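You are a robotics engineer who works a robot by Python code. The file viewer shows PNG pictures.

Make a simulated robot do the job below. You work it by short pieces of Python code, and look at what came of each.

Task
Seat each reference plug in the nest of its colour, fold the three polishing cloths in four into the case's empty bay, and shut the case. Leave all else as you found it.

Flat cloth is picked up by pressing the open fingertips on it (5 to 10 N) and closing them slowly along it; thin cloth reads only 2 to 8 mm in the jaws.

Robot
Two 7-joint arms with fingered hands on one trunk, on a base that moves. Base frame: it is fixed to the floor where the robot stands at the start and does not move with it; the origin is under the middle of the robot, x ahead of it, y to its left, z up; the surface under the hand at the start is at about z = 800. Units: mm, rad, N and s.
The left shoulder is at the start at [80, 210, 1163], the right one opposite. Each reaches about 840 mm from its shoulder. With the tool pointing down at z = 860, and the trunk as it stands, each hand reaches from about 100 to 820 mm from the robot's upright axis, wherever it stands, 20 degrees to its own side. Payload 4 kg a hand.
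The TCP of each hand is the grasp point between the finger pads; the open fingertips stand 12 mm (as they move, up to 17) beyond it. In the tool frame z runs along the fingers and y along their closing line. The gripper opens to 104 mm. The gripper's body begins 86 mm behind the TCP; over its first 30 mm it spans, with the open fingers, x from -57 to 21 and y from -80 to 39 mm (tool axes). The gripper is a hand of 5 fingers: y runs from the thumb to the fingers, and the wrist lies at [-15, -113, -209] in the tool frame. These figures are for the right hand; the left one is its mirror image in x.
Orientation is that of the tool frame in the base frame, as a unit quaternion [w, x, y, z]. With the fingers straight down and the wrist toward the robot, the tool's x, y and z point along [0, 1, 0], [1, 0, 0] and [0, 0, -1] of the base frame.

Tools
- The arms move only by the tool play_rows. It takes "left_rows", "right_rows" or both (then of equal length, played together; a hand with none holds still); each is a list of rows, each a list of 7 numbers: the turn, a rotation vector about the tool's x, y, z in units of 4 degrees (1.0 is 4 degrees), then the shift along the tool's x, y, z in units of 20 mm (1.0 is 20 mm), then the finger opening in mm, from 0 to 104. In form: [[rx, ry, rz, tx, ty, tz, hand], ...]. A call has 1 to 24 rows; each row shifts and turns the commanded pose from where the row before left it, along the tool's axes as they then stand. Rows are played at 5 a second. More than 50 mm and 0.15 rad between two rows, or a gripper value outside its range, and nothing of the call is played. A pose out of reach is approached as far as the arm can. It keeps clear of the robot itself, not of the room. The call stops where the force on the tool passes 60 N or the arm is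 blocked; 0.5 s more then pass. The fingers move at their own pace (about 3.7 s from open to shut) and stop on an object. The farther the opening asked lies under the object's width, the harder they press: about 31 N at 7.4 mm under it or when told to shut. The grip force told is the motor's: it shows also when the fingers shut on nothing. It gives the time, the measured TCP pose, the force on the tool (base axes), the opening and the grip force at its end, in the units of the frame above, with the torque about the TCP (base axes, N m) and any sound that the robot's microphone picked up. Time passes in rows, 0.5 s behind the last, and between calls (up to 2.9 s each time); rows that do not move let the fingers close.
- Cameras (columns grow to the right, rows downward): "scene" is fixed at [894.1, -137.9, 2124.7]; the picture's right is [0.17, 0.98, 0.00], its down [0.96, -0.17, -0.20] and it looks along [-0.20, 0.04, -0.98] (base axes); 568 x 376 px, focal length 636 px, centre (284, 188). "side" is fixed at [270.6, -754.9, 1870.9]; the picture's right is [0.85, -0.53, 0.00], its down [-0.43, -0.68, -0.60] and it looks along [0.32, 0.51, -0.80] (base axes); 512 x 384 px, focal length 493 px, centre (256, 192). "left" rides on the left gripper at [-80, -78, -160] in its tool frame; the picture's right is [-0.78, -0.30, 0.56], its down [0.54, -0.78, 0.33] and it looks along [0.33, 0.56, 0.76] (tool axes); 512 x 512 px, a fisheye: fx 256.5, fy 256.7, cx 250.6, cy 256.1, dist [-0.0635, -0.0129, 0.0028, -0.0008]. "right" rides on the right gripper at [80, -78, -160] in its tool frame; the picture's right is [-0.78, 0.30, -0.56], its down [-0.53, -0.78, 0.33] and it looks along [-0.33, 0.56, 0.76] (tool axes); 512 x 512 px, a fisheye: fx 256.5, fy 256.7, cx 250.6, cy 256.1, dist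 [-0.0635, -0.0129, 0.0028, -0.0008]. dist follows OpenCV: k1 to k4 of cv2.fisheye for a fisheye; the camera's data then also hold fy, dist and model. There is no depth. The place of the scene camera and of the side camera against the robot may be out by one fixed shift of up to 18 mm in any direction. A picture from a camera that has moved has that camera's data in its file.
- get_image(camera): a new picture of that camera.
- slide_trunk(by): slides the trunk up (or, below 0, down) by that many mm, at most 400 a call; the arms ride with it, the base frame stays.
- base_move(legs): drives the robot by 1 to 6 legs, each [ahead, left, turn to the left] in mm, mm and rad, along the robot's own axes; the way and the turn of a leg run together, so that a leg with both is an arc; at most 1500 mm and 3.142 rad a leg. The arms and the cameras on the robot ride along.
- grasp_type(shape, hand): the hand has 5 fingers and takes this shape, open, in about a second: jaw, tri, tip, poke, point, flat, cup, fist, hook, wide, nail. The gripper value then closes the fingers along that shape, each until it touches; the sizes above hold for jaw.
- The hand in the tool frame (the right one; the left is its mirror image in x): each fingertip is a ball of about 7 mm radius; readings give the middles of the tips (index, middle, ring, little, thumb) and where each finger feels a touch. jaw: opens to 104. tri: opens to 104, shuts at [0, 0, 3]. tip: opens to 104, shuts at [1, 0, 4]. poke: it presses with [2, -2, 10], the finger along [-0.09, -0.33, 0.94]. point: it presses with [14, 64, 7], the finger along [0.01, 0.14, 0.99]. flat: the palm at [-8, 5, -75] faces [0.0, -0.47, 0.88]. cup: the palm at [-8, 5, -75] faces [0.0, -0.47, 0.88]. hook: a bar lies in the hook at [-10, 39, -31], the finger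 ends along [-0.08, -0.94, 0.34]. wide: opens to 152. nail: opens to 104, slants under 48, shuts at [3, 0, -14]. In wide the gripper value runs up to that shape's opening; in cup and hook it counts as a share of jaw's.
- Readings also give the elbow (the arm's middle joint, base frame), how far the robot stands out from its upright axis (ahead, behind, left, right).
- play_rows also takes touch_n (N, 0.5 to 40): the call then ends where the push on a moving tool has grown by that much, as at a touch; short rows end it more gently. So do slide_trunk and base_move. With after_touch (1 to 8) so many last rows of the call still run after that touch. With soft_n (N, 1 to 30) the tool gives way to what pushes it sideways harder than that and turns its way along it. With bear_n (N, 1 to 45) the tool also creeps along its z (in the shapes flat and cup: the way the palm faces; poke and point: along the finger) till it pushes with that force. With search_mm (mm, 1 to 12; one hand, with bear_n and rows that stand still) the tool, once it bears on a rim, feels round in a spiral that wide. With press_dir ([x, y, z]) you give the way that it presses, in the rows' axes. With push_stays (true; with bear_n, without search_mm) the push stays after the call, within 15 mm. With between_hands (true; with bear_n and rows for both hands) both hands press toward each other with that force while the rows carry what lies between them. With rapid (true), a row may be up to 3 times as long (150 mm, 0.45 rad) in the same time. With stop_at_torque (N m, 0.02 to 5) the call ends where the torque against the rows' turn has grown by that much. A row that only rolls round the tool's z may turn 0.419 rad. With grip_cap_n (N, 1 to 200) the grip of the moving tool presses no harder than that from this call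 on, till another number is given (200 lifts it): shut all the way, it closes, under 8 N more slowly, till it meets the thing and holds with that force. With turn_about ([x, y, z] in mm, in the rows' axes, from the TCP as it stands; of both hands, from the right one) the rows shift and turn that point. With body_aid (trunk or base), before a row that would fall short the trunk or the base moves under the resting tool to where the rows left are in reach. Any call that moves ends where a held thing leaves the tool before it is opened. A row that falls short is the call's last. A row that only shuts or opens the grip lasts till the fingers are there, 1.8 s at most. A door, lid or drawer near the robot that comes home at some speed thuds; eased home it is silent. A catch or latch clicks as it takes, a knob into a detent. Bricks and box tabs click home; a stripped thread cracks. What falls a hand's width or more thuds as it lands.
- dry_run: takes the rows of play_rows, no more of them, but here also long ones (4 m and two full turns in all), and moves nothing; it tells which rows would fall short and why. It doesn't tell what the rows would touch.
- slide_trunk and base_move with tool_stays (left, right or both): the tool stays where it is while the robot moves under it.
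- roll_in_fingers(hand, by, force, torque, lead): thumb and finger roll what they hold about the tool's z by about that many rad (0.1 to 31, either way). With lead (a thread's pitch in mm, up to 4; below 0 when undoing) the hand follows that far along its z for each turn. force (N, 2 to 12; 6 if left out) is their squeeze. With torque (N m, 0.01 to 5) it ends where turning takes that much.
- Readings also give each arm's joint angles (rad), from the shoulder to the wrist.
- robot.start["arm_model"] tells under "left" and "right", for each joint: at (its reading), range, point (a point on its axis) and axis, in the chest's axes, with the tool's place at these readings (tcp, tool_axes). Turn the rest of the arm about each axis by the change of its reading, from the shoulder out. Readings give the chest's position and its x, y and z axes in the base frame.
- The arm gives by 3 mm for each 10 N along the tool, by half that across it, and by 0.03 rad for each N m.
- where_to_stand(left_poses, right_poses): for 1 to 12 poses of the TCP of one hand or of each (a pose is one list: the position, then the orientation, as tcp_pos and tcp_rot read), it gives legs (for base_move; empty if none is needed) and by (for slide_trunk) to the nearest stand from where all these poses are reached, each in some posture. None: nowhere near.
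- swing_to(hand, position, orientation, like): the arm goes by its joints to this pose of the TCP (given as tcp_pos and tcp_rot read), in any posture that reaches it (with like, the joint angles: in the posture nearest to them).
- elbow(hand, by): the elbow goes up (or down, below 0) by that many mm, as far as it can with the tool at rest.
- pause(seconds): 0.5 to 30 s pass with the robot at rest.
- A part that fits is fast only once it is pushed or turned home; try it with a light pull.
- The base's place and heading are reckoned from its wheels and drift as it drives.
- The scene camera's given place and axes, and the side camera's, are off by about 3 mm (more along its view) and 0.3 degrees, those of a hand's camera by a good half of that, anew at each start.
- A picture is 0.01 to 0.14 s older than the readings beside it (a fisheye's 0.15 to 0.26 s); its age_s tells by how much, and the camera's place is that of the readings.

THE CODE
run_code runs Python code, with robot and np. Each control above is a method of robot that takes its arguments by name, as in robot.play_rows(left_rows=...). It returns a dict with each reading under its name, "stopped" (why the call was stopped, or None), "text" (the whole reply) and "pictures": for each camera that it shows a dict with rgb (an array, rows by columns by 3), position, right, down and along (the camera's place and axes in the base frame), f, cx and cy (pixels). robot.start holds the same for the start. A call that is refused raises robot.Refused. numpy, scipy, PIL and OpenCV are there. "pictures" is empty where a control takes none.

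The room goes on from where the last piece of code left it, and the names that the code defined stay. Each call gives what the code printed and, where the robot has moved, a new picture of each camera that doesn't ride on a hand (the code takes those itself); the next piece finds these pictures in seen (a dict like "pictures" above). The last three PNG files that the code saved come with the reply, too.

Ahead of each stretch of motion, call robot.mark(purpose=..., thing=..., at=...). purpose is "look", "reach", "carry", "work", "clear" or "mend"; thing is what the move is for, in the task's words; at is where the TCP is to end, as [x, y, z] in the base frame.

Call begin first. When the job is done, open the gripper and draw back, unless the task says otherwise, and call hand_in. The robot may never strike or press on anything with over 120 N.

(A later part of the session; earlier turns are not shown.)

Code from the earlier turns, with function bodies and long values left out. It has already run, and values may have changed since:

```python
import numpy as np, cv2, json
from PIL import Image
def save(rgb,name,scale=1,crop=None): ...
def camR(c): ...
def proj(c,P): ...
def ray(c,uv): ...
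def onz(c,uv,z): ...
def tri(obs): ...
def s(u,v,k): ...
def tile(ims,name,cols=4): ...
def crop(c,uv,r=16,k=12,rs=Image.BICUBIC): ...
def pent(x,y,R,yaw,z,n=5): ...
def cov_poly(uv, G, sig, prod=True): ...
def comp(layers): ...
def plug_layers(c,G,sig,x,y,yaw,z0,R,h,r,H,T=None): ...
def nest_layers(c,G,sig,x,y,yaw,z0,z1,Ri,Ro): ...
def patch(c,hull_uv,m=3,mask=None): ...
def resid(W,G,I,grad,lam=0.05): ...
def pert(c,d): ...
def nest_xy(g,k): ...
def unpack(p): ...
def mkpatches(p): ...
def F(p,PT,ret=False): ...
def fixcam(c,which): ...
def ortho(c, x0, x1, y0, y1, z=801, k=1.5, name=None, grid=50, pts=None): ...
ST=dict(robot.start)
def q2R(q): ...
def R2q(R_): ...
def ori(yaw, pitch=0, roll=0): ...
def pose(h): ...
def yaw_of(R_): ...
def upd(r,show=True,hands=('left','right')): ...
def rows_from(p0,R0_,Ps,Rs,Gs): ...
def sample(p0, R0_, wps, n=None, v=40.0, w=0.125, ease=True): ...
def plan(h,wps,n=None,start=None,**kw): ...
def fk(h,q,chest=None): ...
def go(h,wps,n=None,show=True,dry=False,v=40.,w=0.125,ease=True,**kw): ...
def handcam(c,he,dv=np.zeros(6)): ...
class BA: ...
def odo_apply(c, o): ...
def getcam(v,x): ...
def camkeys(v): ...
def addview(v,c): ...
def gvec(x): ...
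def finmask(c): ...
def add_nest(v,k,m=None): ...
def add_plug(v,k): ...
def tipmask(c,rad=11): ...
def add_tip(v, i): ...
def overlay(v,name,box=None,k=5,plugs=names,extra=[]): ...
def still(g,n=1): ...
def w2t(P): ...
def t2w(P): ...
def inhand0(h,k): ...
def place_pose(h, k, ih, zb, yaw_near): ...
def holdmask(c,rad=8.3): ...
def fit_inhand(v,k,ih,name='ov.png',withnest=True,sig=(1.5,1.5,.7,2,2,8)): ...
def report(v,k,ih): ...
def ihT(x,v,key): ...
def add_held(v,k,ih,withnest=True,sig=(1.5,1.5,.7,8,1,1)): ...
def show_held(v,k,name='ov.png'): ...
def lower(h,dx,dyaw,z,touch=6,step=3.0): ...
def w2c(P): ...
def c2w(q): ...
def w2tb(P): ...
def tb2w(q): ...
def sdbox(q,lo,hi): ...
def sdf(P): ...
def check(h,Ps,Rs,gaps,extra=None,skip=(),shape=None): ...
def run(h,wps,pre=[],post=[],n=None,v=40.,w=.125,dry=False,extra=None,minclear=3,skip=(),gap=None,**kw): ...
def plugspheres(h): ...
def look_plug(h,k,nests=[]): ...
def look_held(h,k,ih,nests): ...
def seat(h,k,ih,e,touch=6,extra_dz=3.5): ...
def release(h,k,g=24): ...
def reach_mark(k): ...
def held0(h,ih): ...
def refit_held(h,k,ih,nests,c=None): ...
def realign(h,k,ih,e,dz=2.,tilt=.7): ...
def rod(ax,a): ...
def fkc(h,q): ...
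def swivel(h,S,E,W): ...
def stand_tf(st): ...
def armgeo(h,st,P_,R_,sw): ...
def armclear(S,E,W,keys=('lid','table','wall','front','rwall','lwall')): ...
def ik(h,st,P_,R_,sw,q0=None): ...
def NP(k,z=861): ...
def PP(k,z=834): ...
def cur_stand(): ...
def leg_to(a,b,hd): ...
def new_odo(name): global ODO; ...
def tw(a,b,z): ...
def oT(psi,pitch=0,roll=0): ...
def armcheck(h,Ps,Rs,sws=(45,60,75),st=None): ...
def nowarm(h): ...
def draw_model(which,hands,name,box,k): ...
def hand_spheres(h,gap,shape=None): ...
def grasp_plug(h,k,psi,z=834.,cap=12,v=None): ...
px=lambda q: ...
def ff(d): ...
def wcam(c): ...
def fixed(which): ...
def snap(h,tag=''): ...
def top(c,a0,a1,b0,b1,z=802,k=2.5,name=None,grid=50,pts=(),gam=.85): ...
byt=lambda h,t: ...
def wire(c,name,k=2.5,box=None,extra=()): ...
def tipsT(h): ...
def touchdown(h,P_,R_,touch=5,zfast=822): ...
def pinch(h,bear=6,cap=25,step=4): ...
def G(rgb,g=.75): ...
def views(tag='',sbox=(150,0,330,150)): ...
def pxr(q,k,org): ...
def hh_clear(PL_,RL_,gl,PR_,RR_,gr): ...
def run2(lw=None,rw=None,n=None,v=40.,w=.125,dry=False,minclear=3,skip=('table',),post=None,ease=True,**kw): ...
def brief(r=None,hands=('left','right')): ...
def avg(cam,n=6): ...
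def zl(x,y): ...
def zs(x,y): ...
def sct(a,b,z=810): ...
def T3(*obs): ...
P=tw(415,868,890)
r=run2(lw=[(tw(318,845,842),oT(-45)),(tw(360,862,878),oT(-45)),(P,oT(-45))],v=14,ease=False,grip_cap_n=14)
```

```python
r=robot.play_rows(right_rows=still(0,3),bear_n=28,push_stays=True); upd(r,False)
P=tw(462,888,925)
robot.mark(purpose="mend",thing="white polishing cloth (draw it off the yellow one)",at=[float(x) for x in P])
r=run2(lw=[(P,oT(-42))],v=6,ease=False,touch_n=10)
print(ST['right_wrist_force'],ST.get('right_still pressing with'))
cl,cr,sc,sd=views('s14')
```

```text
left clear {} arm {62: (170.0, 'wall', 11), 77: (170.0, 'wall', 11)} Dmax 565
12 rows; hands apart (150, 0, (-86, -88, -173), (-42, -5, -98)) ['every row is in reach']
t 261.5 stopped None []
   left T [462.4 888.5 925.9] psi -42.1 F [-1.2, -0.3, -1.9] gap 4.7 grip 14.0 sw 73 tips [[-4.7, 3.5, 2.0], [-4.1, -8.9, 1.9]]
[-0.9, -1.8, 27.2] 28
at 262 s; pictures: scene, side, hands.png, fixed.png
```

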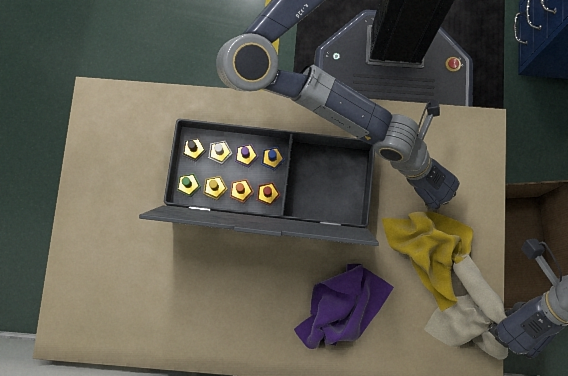

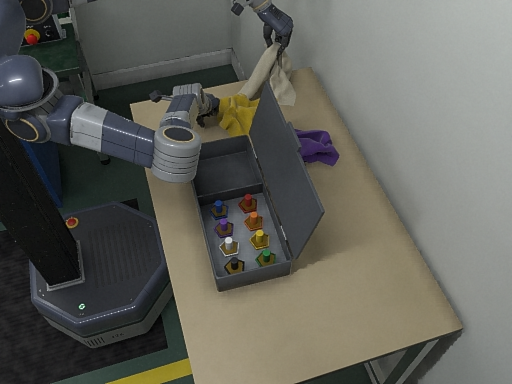

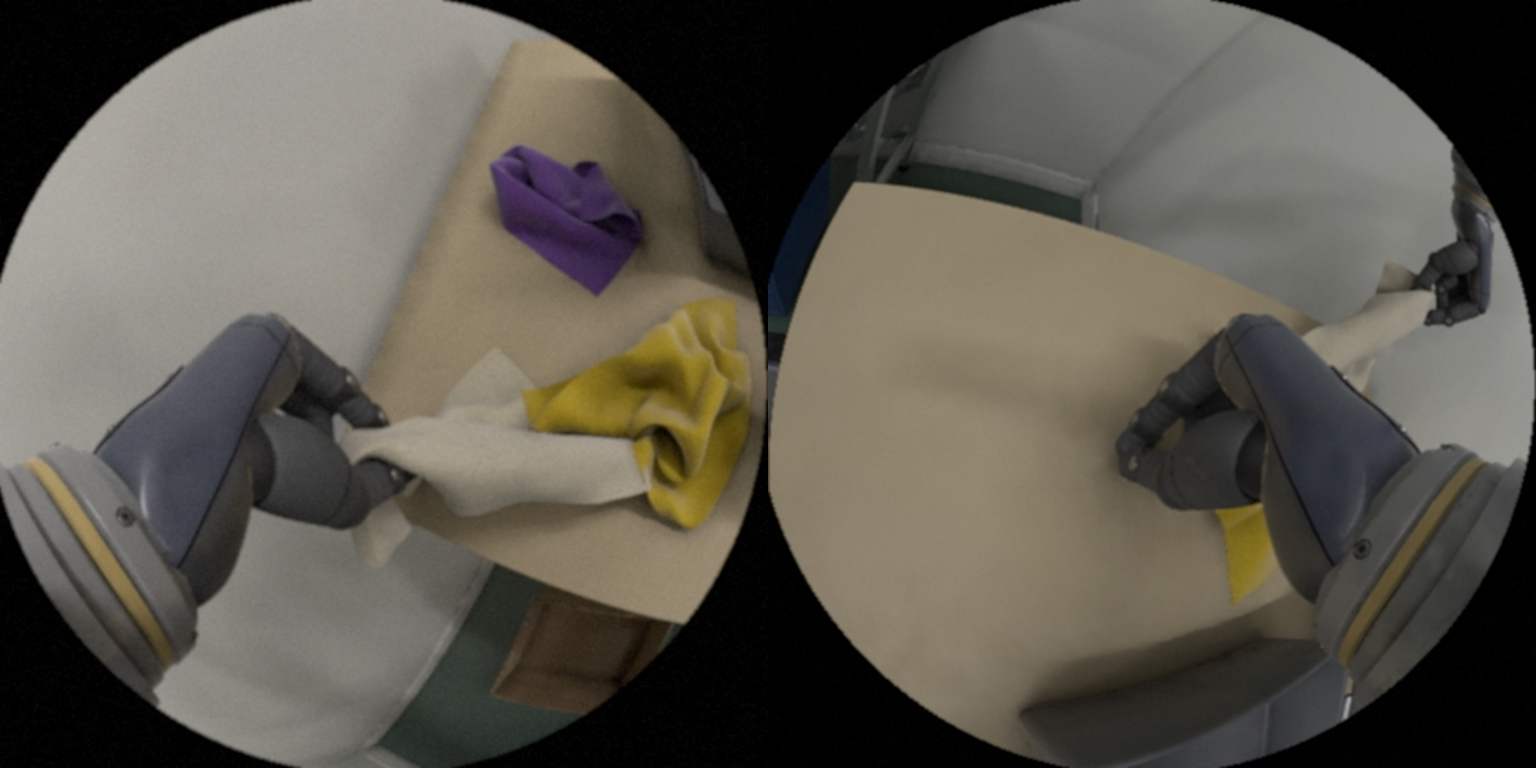

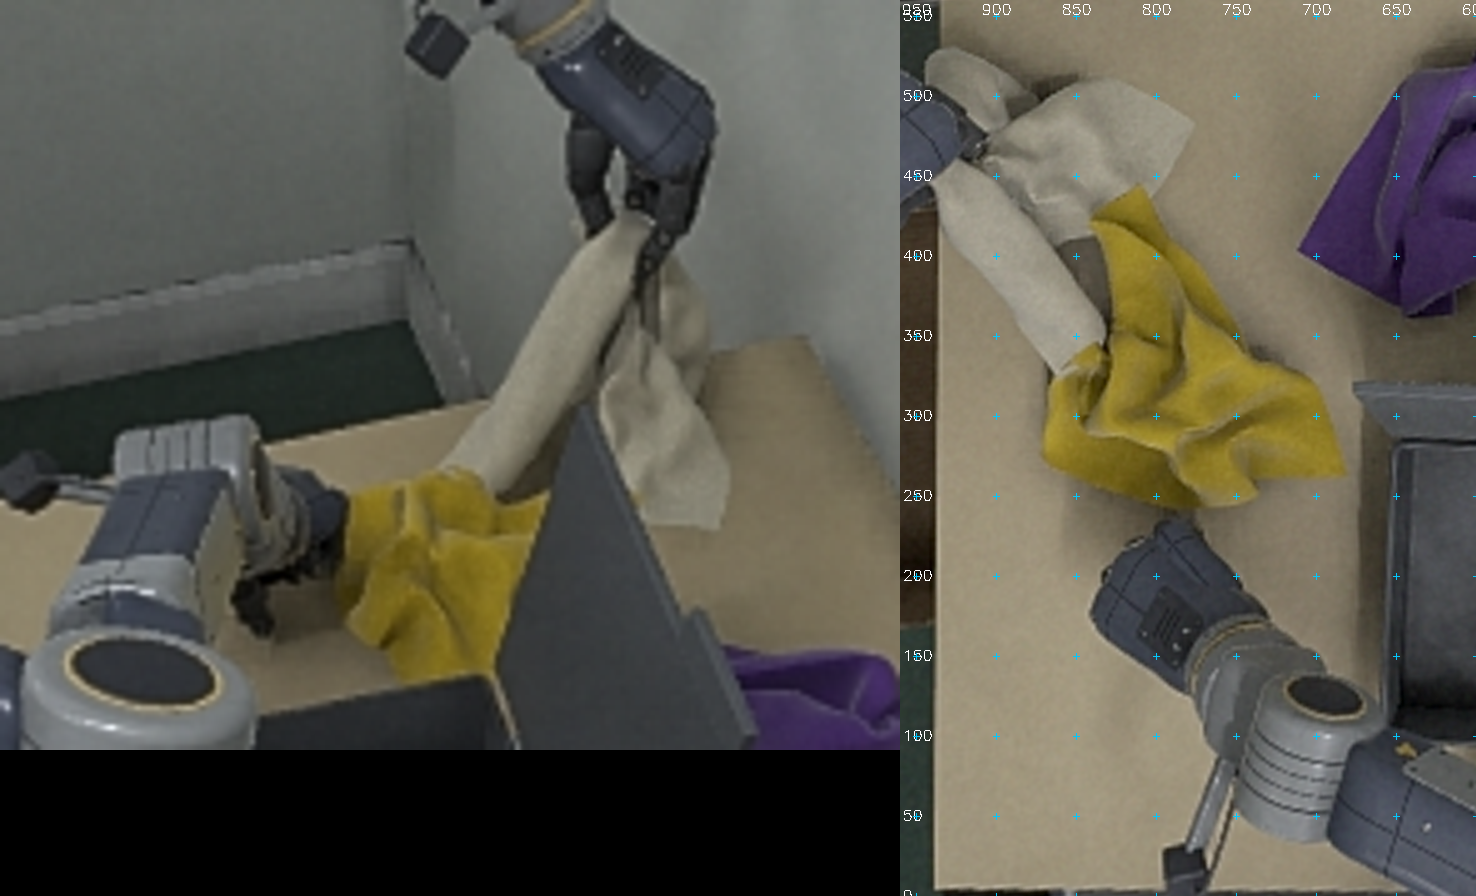

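```python
al=avg('left',5); asd=avg('side',4); asc=avg('scene',4)
t1=Image.fromarray(G(al,.9)).crop((340,190,510,370)).resize((1020,1080),Image.LANCZOS); t1.save('z1.png')
sc['rgb']=asc; cl['rgb']=al; sd['rgb']=asd
tile([top(sc,230,460,670,900,z=815,k=4,grid=25),Image.fromarray(asd).crop((205,65,280,140)).resize((920,920),Image.LANCZOS)],'z2.png',2)
```

```text
at 262 s; pictures: z1.png, z2.png
```

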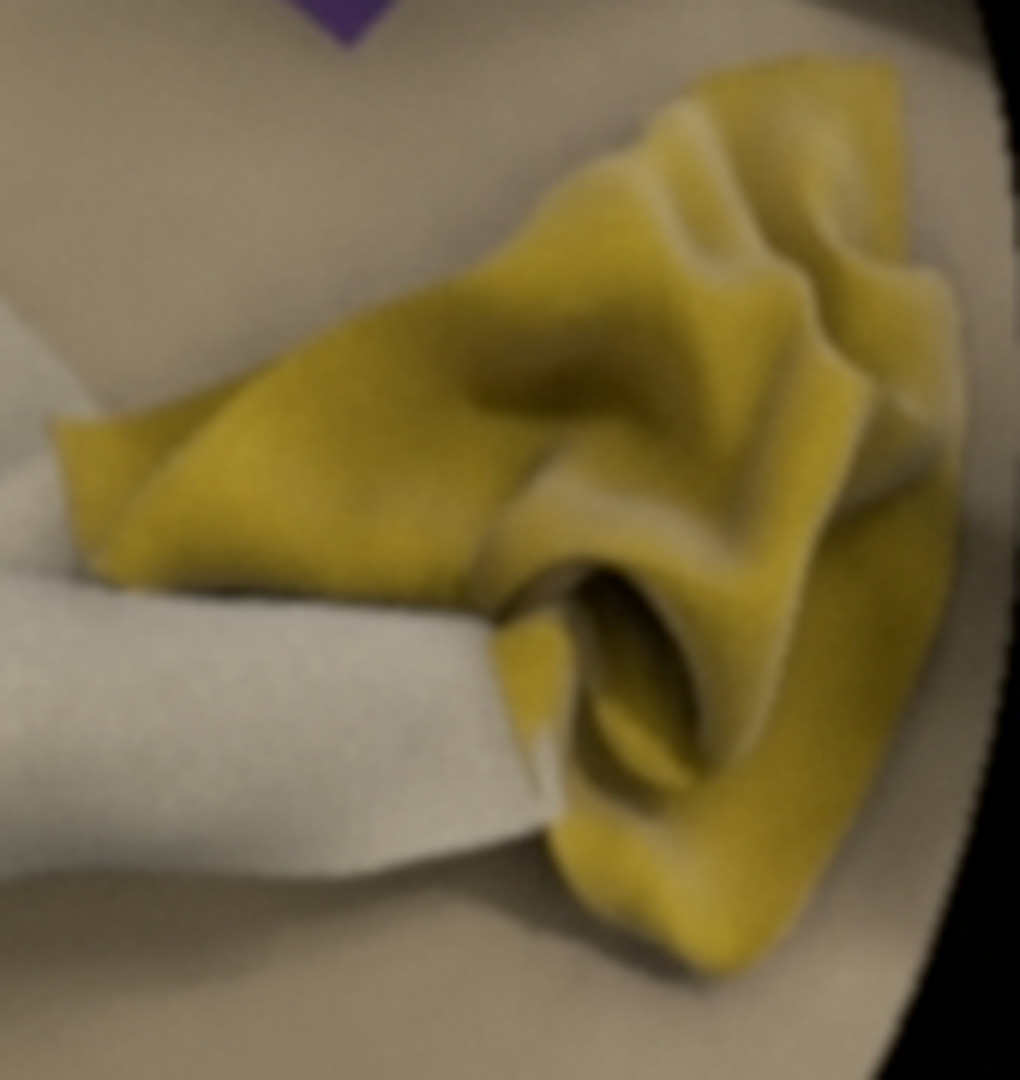

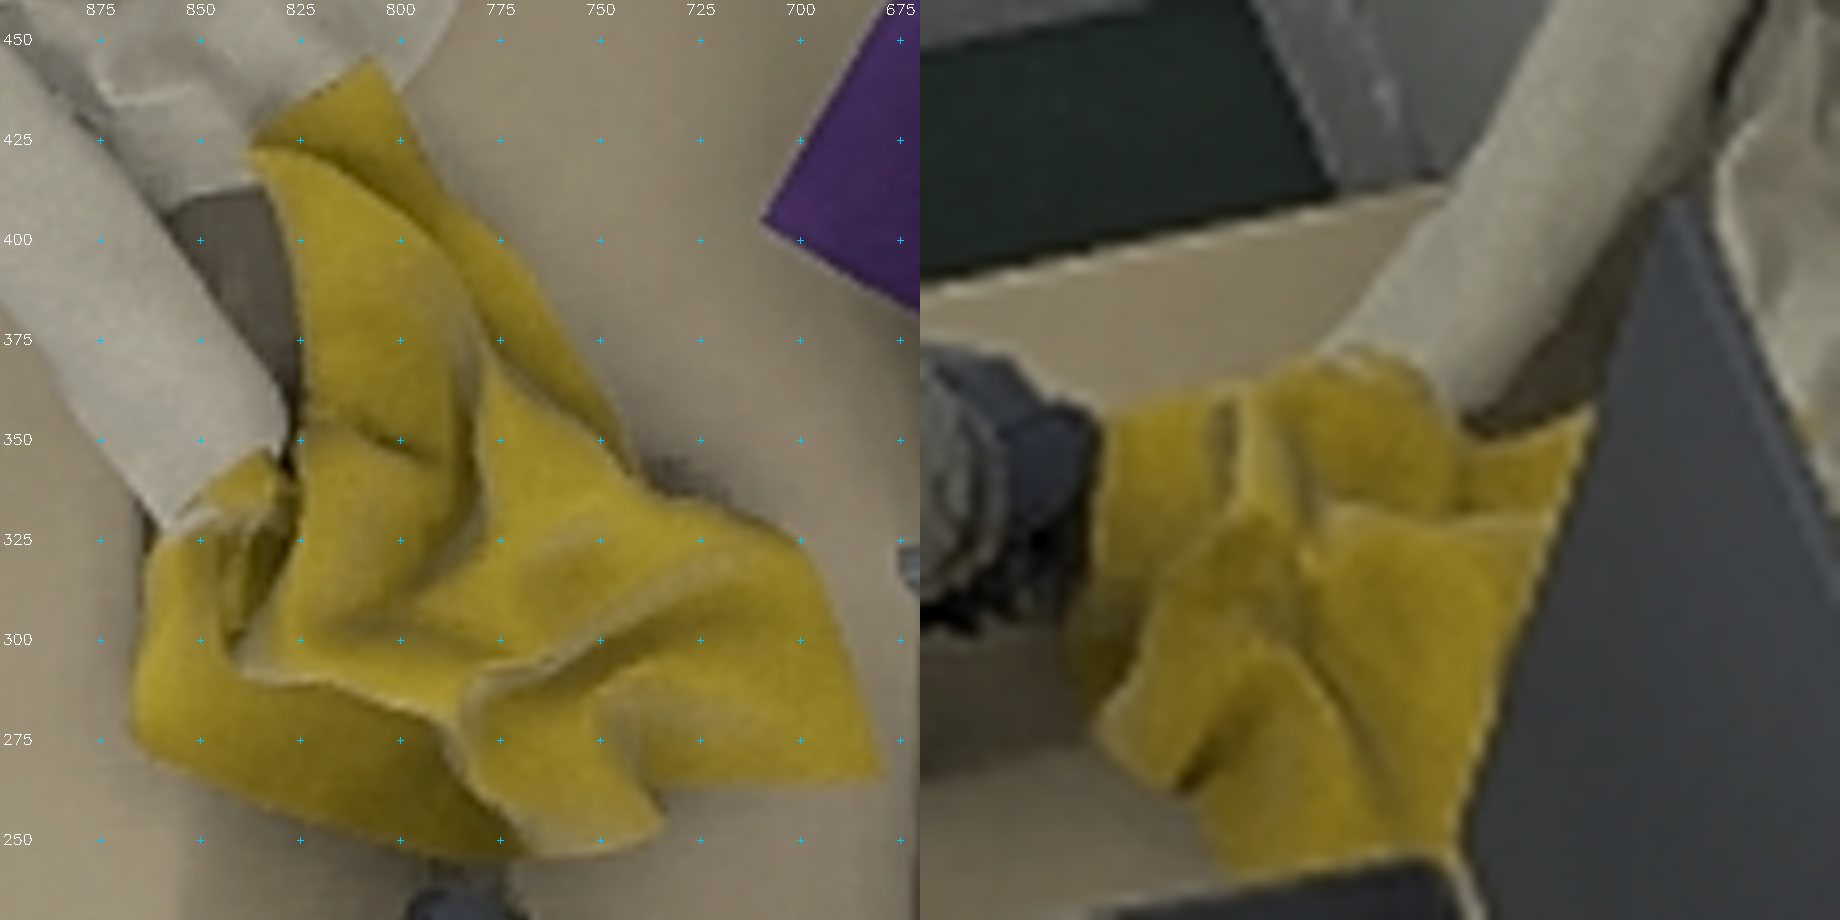

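```python
def zl(x,y): return (340+x/6-.42,190+y/6-.42)
def zs(x,y): return (205+(x-920)/12.267-.46,65+y/12.267-.46)
def sct(a,b,z=815): return proj(sc,tb2w([a,b,z]))[0]
print('link',T3((cl,zl(550,810)),(sc,sct(329,857)),(sd,zs(1325,360))))
print('flap',T3((cl,zl(500,622)),(sc,sct(347,832))))
print('ridge1',T3((cl,zl(735,770)),(sc,sct(292,841)),(sd,zs(1243,390))))
print('ridge2',T3((cl,zl(868,385)),(sc,sct(283,786)),(sd,zs(1250,515))))
print('left fold',T3((cl,zl(725,975)),(sc,sct(275,867))))
print('mid',T3((cl,zl(745,565)),(sc,sct(300,822))))
for psi in (45,60,75):
    run2(rw=[(tw(205,780,870),oT(60),80),(tw(280,810,885),oT(psi),80),(tw(297,820,825),oT(psi),80)],dry=True)
```

```text
link (array([322.2, 862.9, 811.9]), array([-2.6, -1.9,  2.5, -3. , -2.7,  1.8]))
flap (array([341. , 834.1, 804.3]), array([-1.5, -0.1, -0.3, -2.4]))
ridge1 (array([288.7, 847.9, 822.2]), array([-2.9, -2.9,  4.4, -1.8, -5.2,  2.3]))
ridge2 (array([279.8, 785.3, 842.4]), array([-3.7, -1.6,  2.8, -3.5, -3.3,  1.5]))
left fold (array([262.7, 880.1, 776.4]), array([-1.9, -1.1,  1. , -2.7]))
mid (array([296.4, 818.6, 831.5]), array([-1.8, -0.5,  0.5, -2.9]))
right clear {} arm {85: (90.0, 'lid', 7), 100: (90.0, 'lid', 7)} Dmax 454
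8 rows; hands apart (108, 4, (-86, -88, -173), (6, -5, -98)) ['every row is in reach']
right clear {} arm {85: (62.0, 'lid', 7), 100: (62.0, 'lid', 7)} Dmax 473
8 rows; hands apart (106, 4, (-86, -88, -173), (-15, -62, -142)) ['every row is in reach']
right clear {} arm {85: (36.0, 'lid', 7), 100: (36.0, 'lid', 7)} Dmax 497
8 rows; hands apart (100, 5, (0, -35, -30), (-42, 24, -76)) ['every row is in reach']
at 262 s; pictures: scene, side
```

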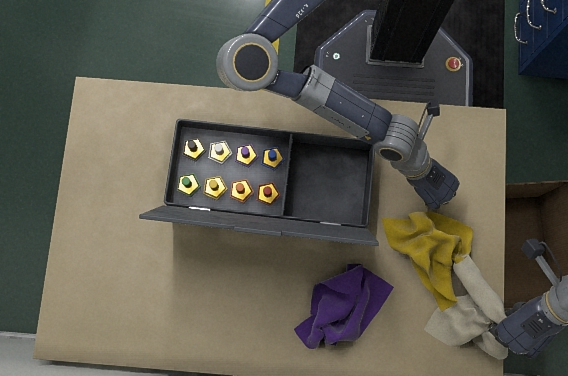

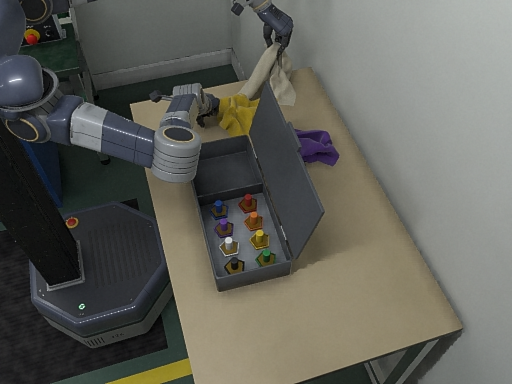

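```python
robot.mark(purpose="mend",thing="yellow polishing cloth (grip its folds near the link)",at=[float(x) for x in tw(284,831,812)])
r=run2(rw=[(tw(196,780,850),oT(62),82),(tw(235,805,880),oT(66),82),(tw(280,829,872),oT(70),82),(tw(284,831,845),oT(70),82)],v=14)
print(ST['right_finger_gap'],tipsT('right'))
cl,cr,sc,sd=views('s15')
```

```text
right clear {} arm {85: (65.0, 'lid', 14), 100: (65.0, 'lid', 14)} Dmax 475
15 rows; hands apart (94, 11, (-86, -88, -173), (-15, -62, -142)) ['every row is in reach']
t 265.8 stopped None []
   right T [281.8 829.  831.9] psi 70.0 F [1.2, 0.9, 1.1] gap 81.4 grip 0.0 sw 93 tips [[0.5, 48.0, 4.2], [0.0, -48.5, 2.7]]
81.4 [[297.73 874.18 826.79]
 [288.98 823.09 879.36]
 [303.77 814.88 886.51]
 [314.35 810.02 894.12]
 [265.27 783.35 830.12]]
at 266 s; pictures: scene, side, hands.png, fixed.png
```

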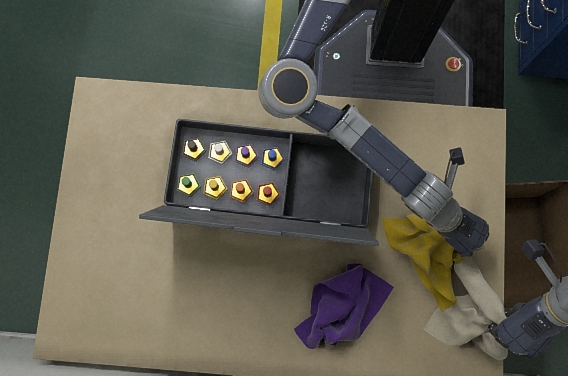

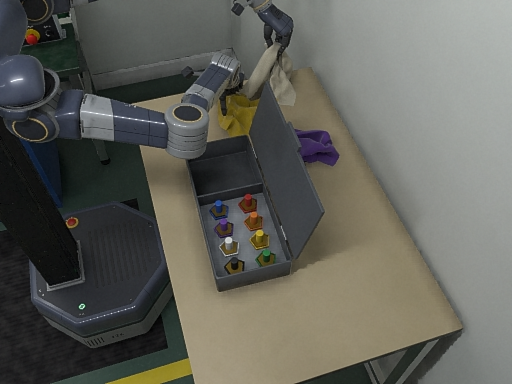

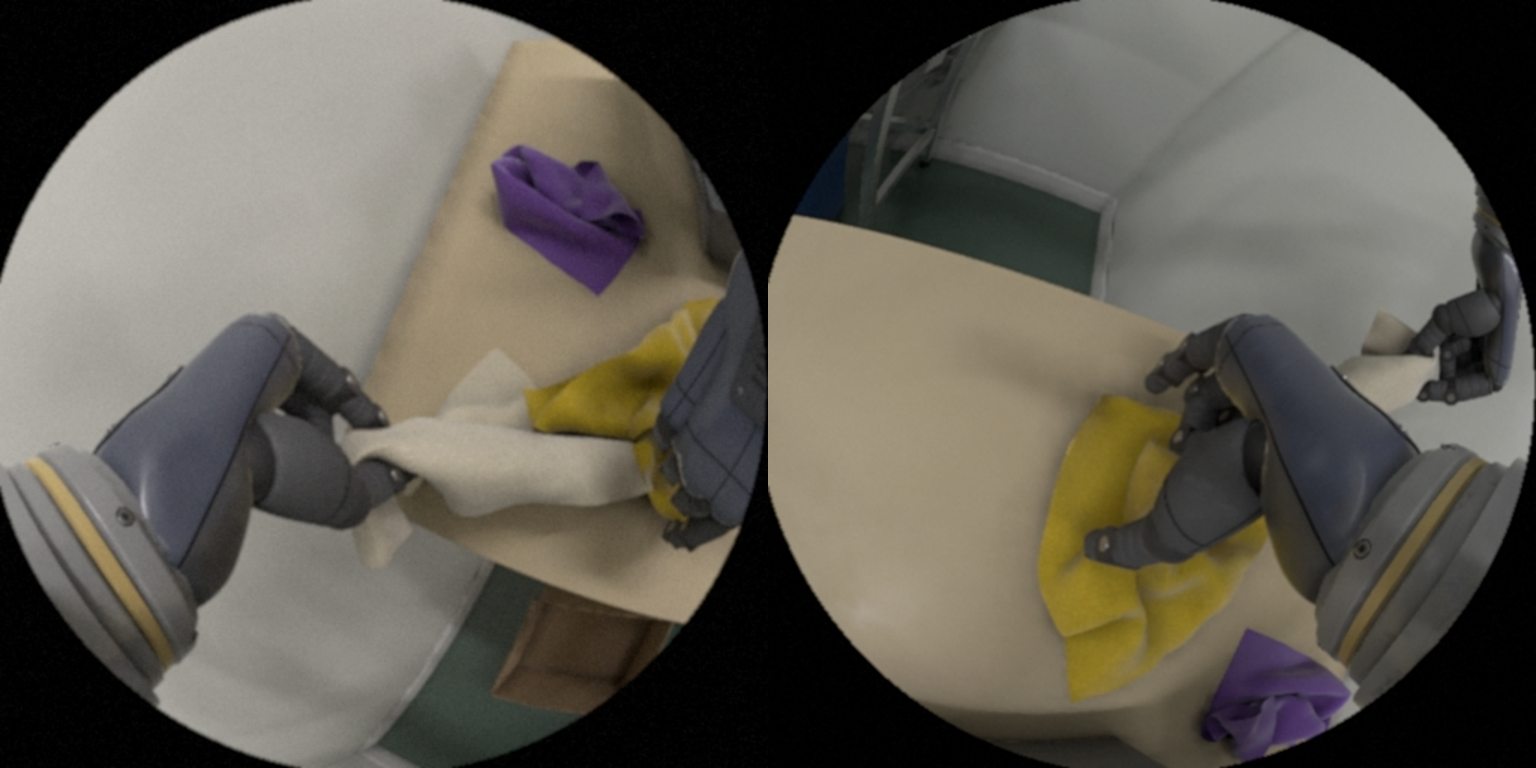

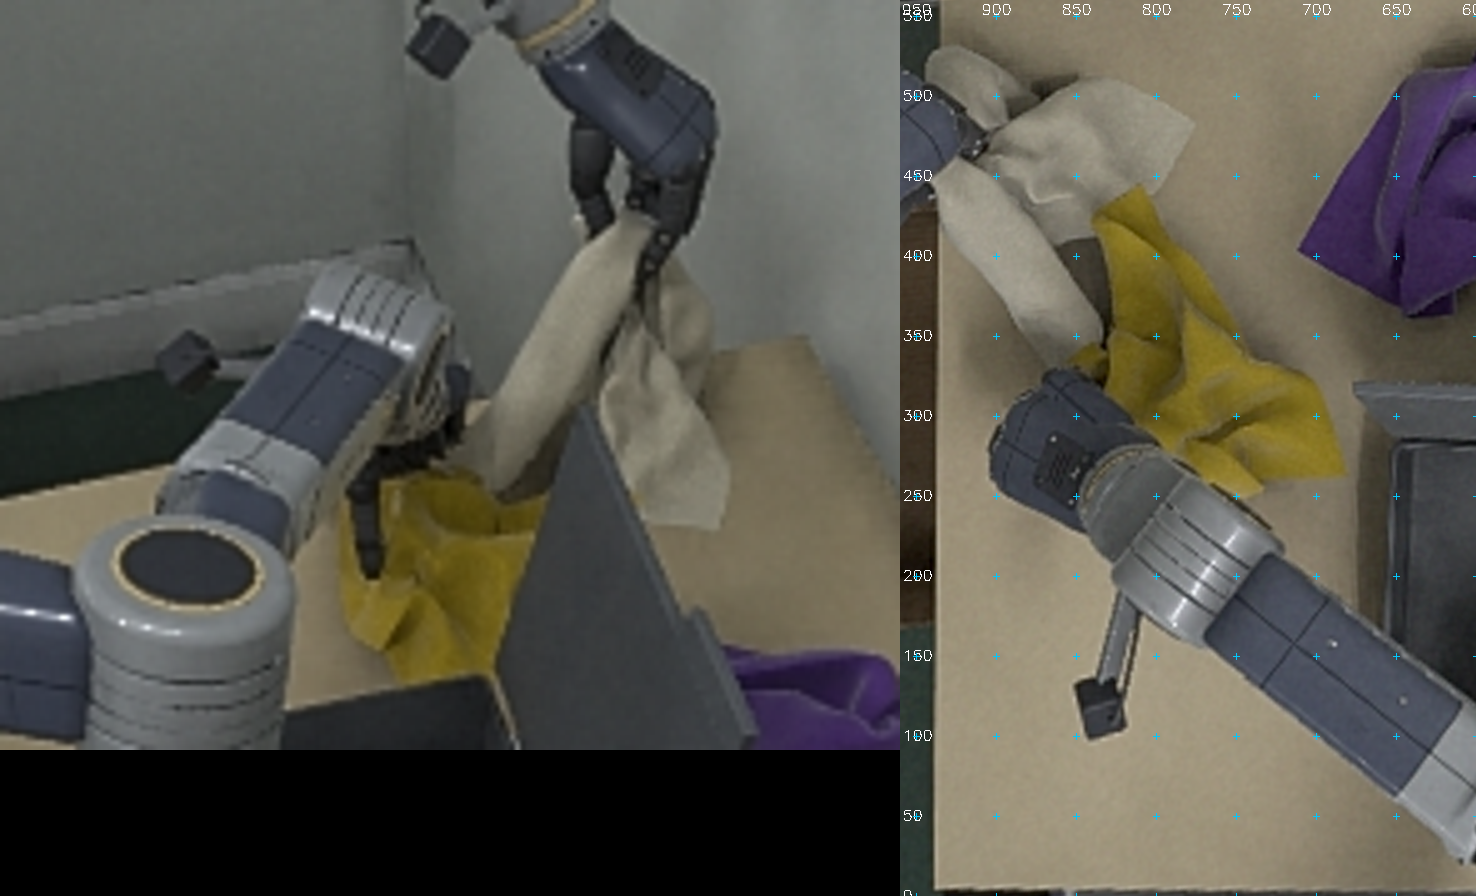

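```python
touchdown('right',tw(287,830,805),oT(70))
pinch('right',cap=20,step=7)
cl,cr,sc,sd=views('s16')
```

```text
clear {}
t 267.8 stopped: stopped in row 6 (right hand): the force on the tool changed by as much as was asked; the commanded pose now lies on the row's line, as far along as the tool got
  right [798.4 252.4 812.1] yaw 55.9 z [-0.  0. -1.] F [0.8, 0.6, 5.0] gap 84.2 grip 0.0 elbow [535.0, -52.0, 1094.0]
    right joints allow a turn about the tool's z of : [0.175, -1.047]
    stopped in row 6 (right hand) : the force on the tool changed by as much as was asked; the commanded pose now lies on the row's line, as far along as the tool got
t 274.7 stopped: None
  right [798.2 252.8 811.4] yaw 55.9 z [ 0.    0.01 -1.  ] F [-0.1, 0.8, 6.3] gap 7.9 grip 20.6 elbow [534.0, -52.0, 1092.0]
    left_mean force : [-0.61, 1.47, -1.6]
    right_mean force : [0.6, 0.91, 4.94]
    right joints allow a turn about the tool's z of : [0.175, -1.047]
[[2.4, 6.9, 1.5], [-8.9, -2.5, -59.5], [-25.0, -4.0, -65.8], [-37.2, -4.6, -70.9], [0.2, -6.8, 1.2]]
at 275 s; pictures: scene, side, hands.png, fixed.png
```

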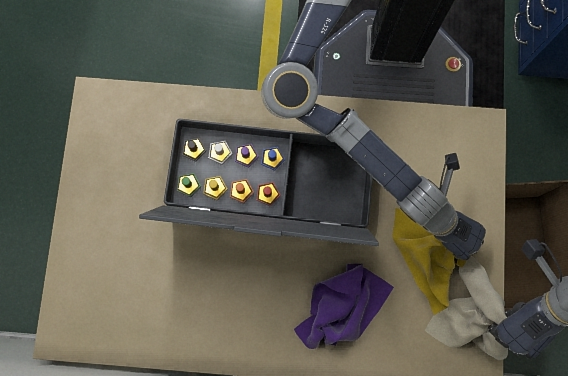

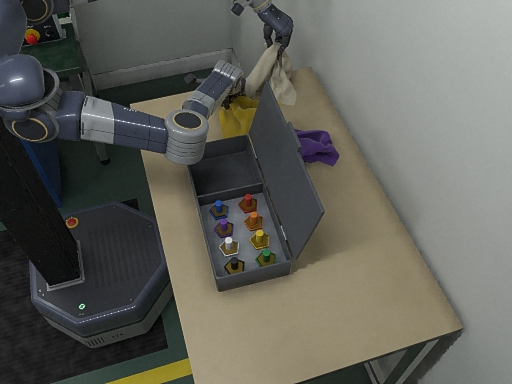

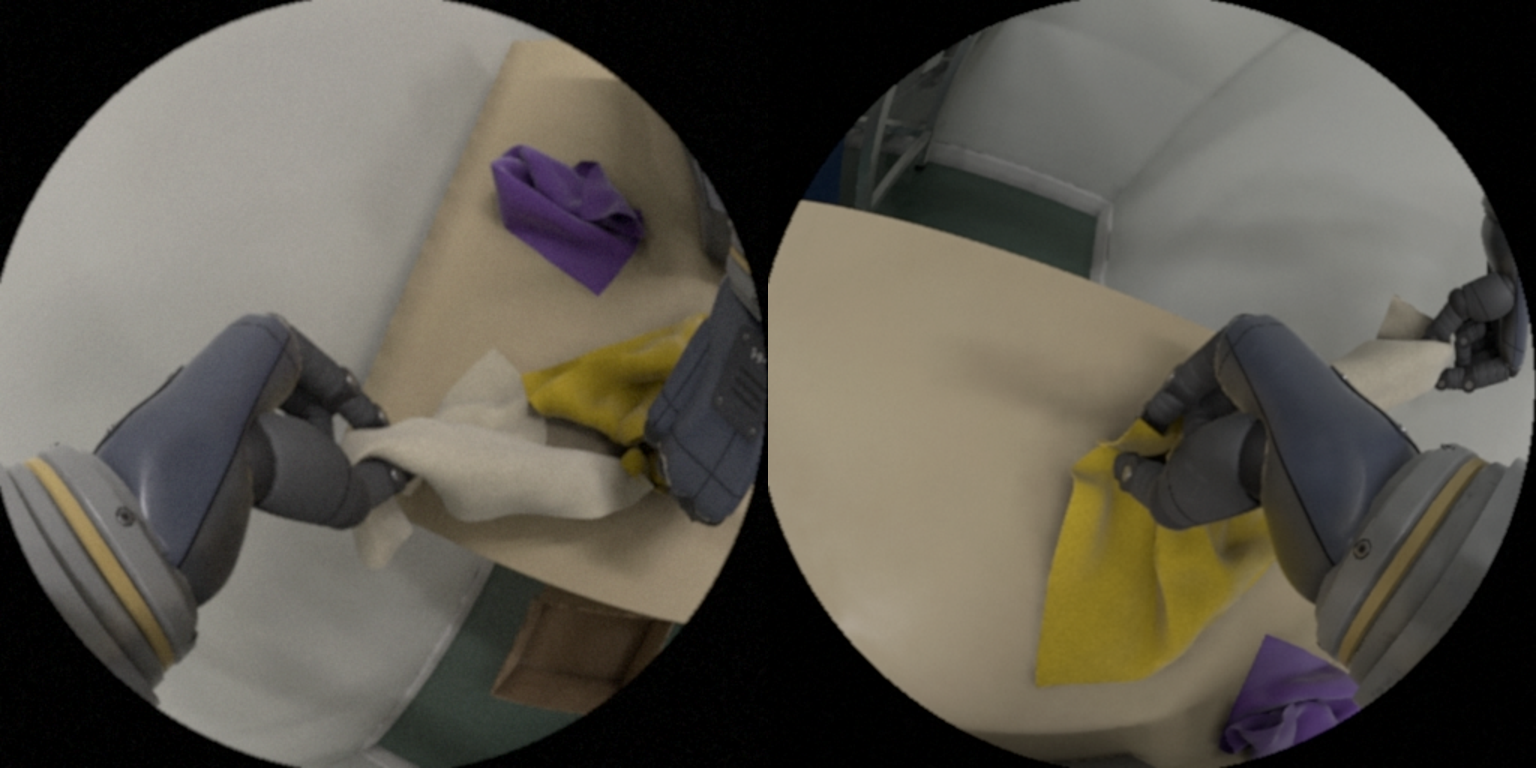

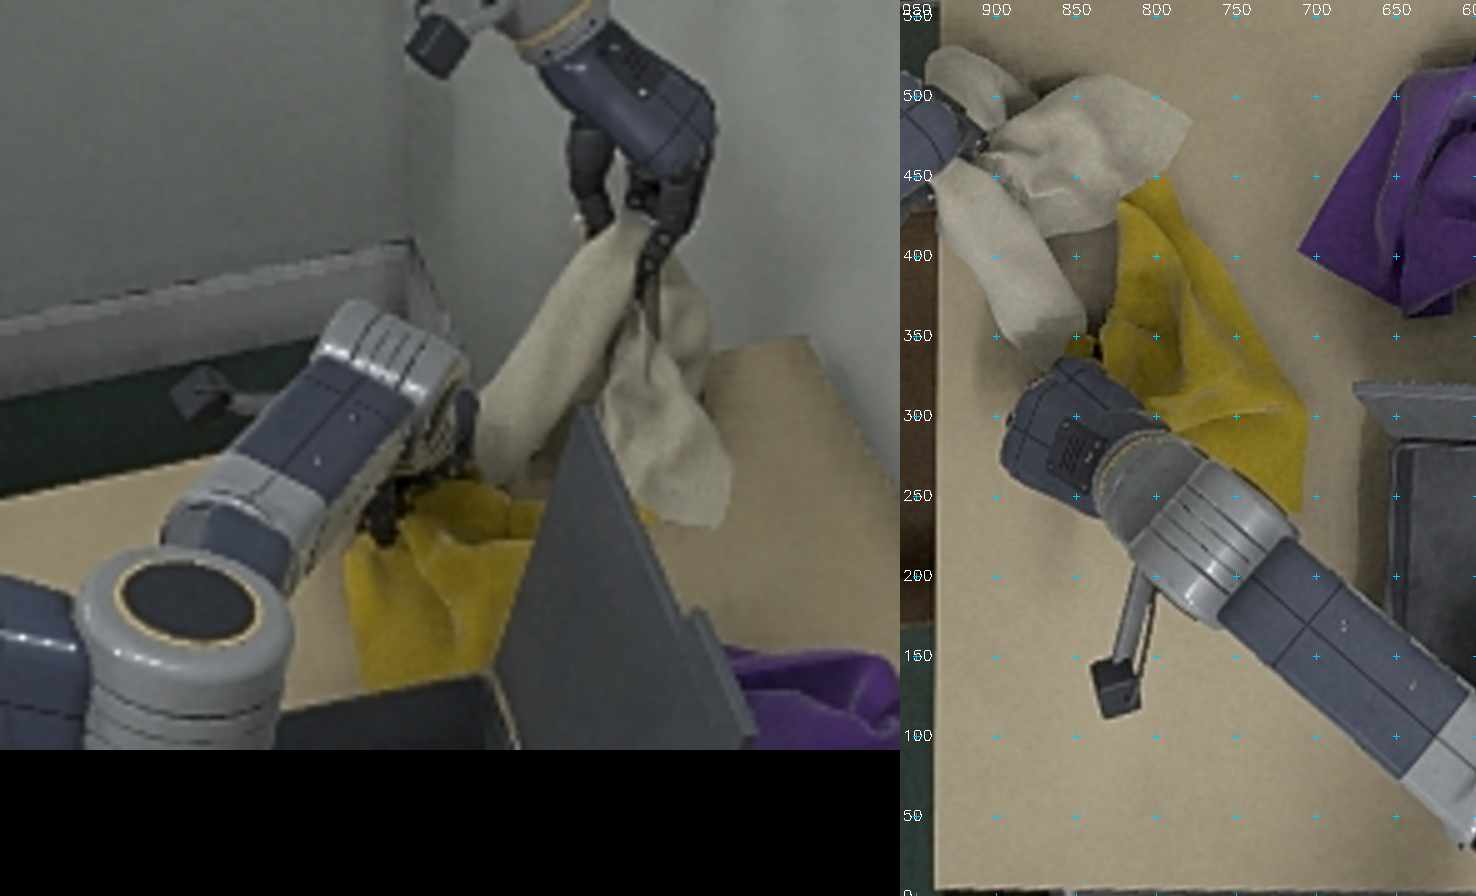

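```python
robot.mark(purpose="mend",thing="yellow and white polishing cloths (set up the pull)",at=[float(x) for x in tw(262,742,985)])
lw=[(tw(430,880,890),oT(-45)),(tw(392,868,838),oT(-45))]
rw=[(tw(282,818,860),oT(66,6)),(tw(268,775,935),oT(54,26)),(tw(258,742,980),oT(45,42))]
run2(lw=lw,rw=rw,v=25,dry=True)
run2(rw=rw+[(tw(205,690,1070),oT(45,42))],v=25,dry=True)
```

```text
left clear {} arm {59: (171.0, 'wall', 0), 74: (171.0, 'wall', 0)} Dmax 564
right clear {} arm {76: (55.0, 'lid', 0), 91: (55.0, 'lid', 0)} Dmax 480
11 rows; hands apart (69, 5, (-86, -88, -173), (6, 24, -76)) ['every row is in reach']
right clear {} arm {76: (55.0, 'lid', 0), 91: (55.0, 'lid', 0)} Dmax 479
15 rows; hands apart (113, 0, (0, -21, -12), (-42, 24, -76)) ['every row is in reach']
at 275 s; pictures: scene, side
```

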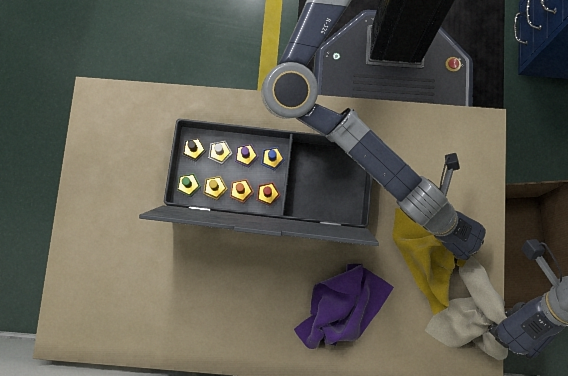

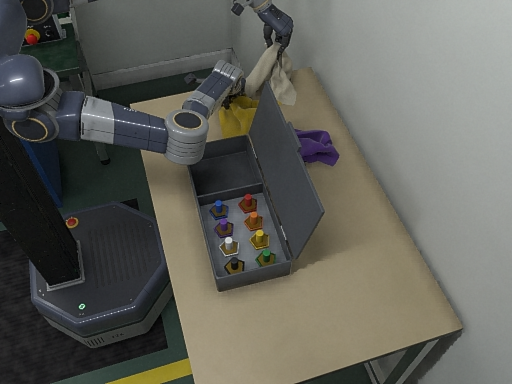

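```python
r=run2(lw=lw,rw=rw,v=25)
if not r['stopped']:
    touchdown('left',tw(392,868,805),oT(-45),touch=6)
    r=robot.play_rows(left_rows=still(0,4),bear_n=30,grip_cap_n=27,push_stays=True); upd(r,True)
print(ST['left_fingertips'],ST['right_fingertips'])
cl,cr,sc,sd=views('s17')
```

```text
left clear {} arm {59: (171.0, 'wall', 0), 74: (171.0, 'wall', 0)} Dmax 564
right clear {} arm {76: (55.0, 'lid', 0), 91: (55.0, 'lid', 0)} Dmax 480
11 rows; hands apart (69, 5, (-86, -88, -173), (6, 24, -76)) ['every row is in reach']
t 278.2 stopped None []
   left T [391.8 868.1 838.3] psi -44.8 F [1.3, 1.6, -0.4] gap 4.7 grip 13.6 sw 75 tips [[-4.7, 3.5, 2.0], [-4.1, -8.9, 1.9]]
   right T [257.9 742.7 977.3] psi 45.1 F [0.6, 1.1, 1.3] gap 7.6 grip 20.3 sw 64 tips [[2.4, 6.9, 1.5], [1.3, -5.7, 0.2]]
clear {}
t 280.5 stopped: stopped in row 7 (left hand): the force on the tool changed by as much as was asked; the commanded pose now lies on the row's line, as far along as the tool got
  left [908.6 263.  813.8] yaw -59.4 z [-0.  0. -1.] F [-1.1, 1.4, -0.3] gap 4.7 grip 14.1 elbow [658.0, 588.0, 1048.0]
    left joints allow a turn about the tool's z of : [0.698, -2.094]
    stopped in row 7 (left hand) : the force on the tool changed by as much as was asked; the commanded pose now lies on the row's line, as far along as the tool got
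t 281.6 stopped: None
  left [909.2 261.1 812. ] yaw -59.4 z [ 0.01 -0.01 -1.  ] F [-4.4, 3.5, 29.3] gap 2.2 grip 27.5 elbow [657.0, 585.0, 1044.0]
  right [746.  174.6 977.6] yaw 31.1 z [ 0.58  0.33 -0.74] F [0.8, 1.2, 0.1] gap 6.8 grip 20.1 elbow [336.0, -143.0, 1001.0]
    left_mean force : [-3.72, 3.2, 17.9]
    left_still pressing with : 30
    right_mean force : [0.66, 1.07, 0.3]
    left joints allow a turn about the tool's z of : [0.698, -2.094]
[[-1.6, 4.2, 3.0], [8.1, -3.0, -58.6], [24.6, -5.4, -64.9], [36.7, -6.2, -69.8], [-1.9, -9.1, 3.0]] [[2.0, 5.9, 1.6], [-8.9, -2.5, -59.5], [-25.0, -4.0, -65.8], [-37.2, -4.6, -70.9], [0.5, -6.1, 0.5]]
at 282 s; pictures: scene, side, hands.png, fixed.png
```

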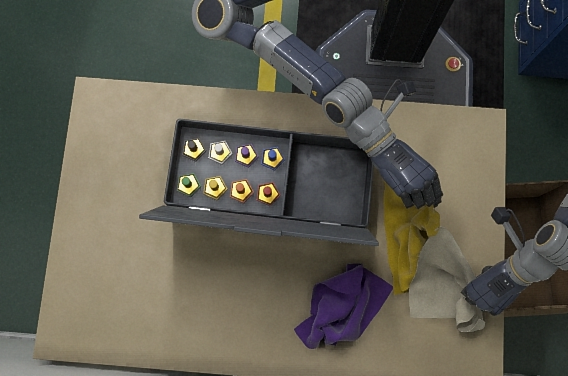

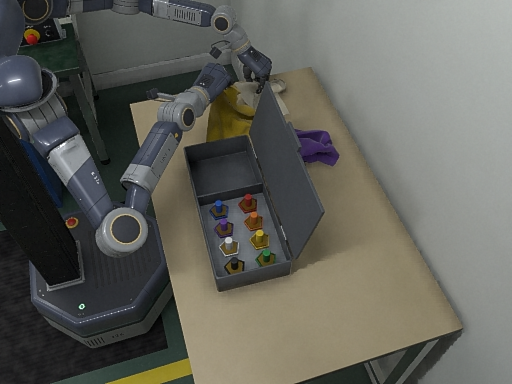

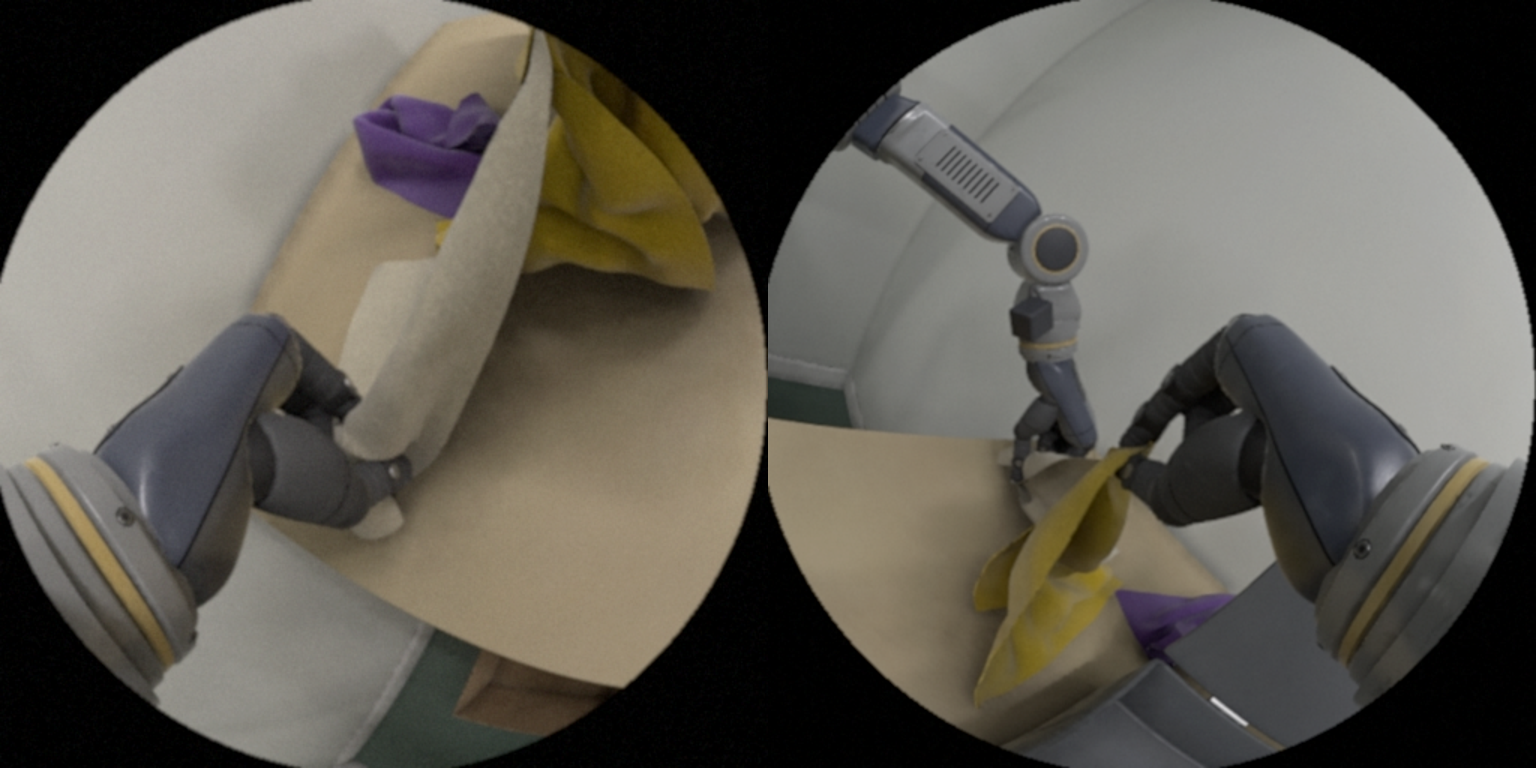

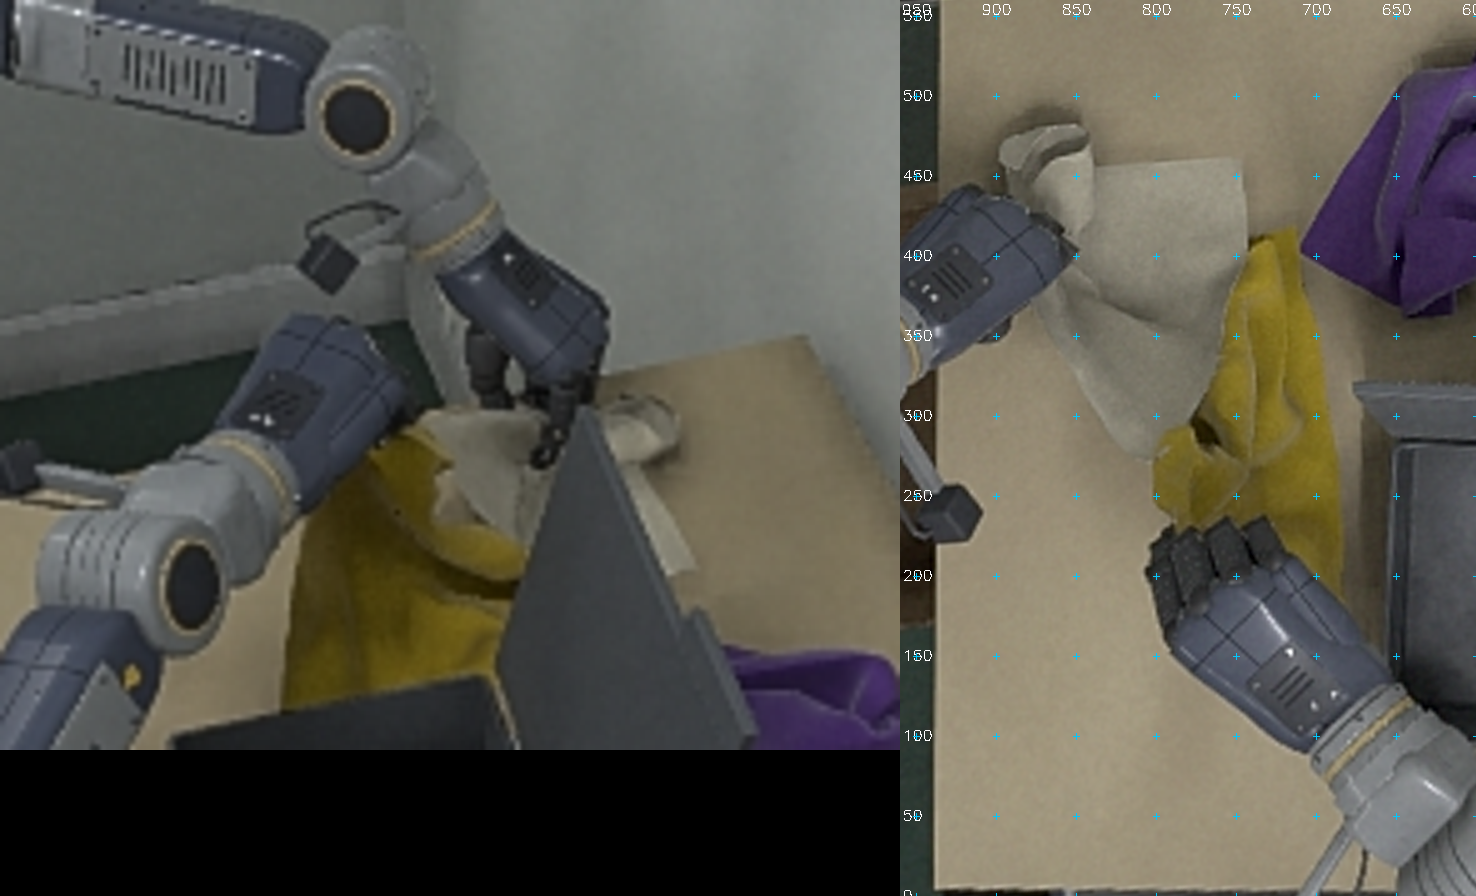

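```python
P=tw(190,678,1066)
robot.mark(purpose="mend",thing="yellow polishing cloth (draw it free of the white one)",at=[float(x) for x in P])
r=run2(rw=[(P,oT(45,44))],v=6,ease=False,touch_n=24,grip_cap_n=26)
print(np.linalg.norm(ST['right_wrist_force']),ST['left_wrist_force'],ST['left_finger_gap'],ST['left_fingertips'])
cl,cr,sc,sd=views('s18')
```

```text
right clear {} arm {49: (119.0, 'table', 0), 64: (143.0, 'front', 0)} Dmax 299
22 rows; hands apart (90, 0, (-86, -88, -173), (3, 8, 4)) ['every row is in reach']
t 285.0 stopped stopped in row 12 (right hand): the force on the tool changed by as much as was asked; the commanded pose now lies on the row's line, as far along as the tool got []
   right T [ 230.5  713.9 1005.7] psi 44.5 F [9.4, 6.2, -9.6] gap 1.4 grip 26.4 sw 70 tips [[1.7, 5.7, 4.0], [-1.5, -4.9, 2.7]]
14.79729705047513 [-11.7, -4.0, 30.9] 0.7 [[-2.0, 3.4, 2.5], [8.1, -3.0, -58.6], [24.6, -5.4, -64.9], [36.7, -6.2, -69.8], [-7.5, -6.7, 2.9]]
at 286 s; pictures: scene, side, hands.png, fixed.png
```

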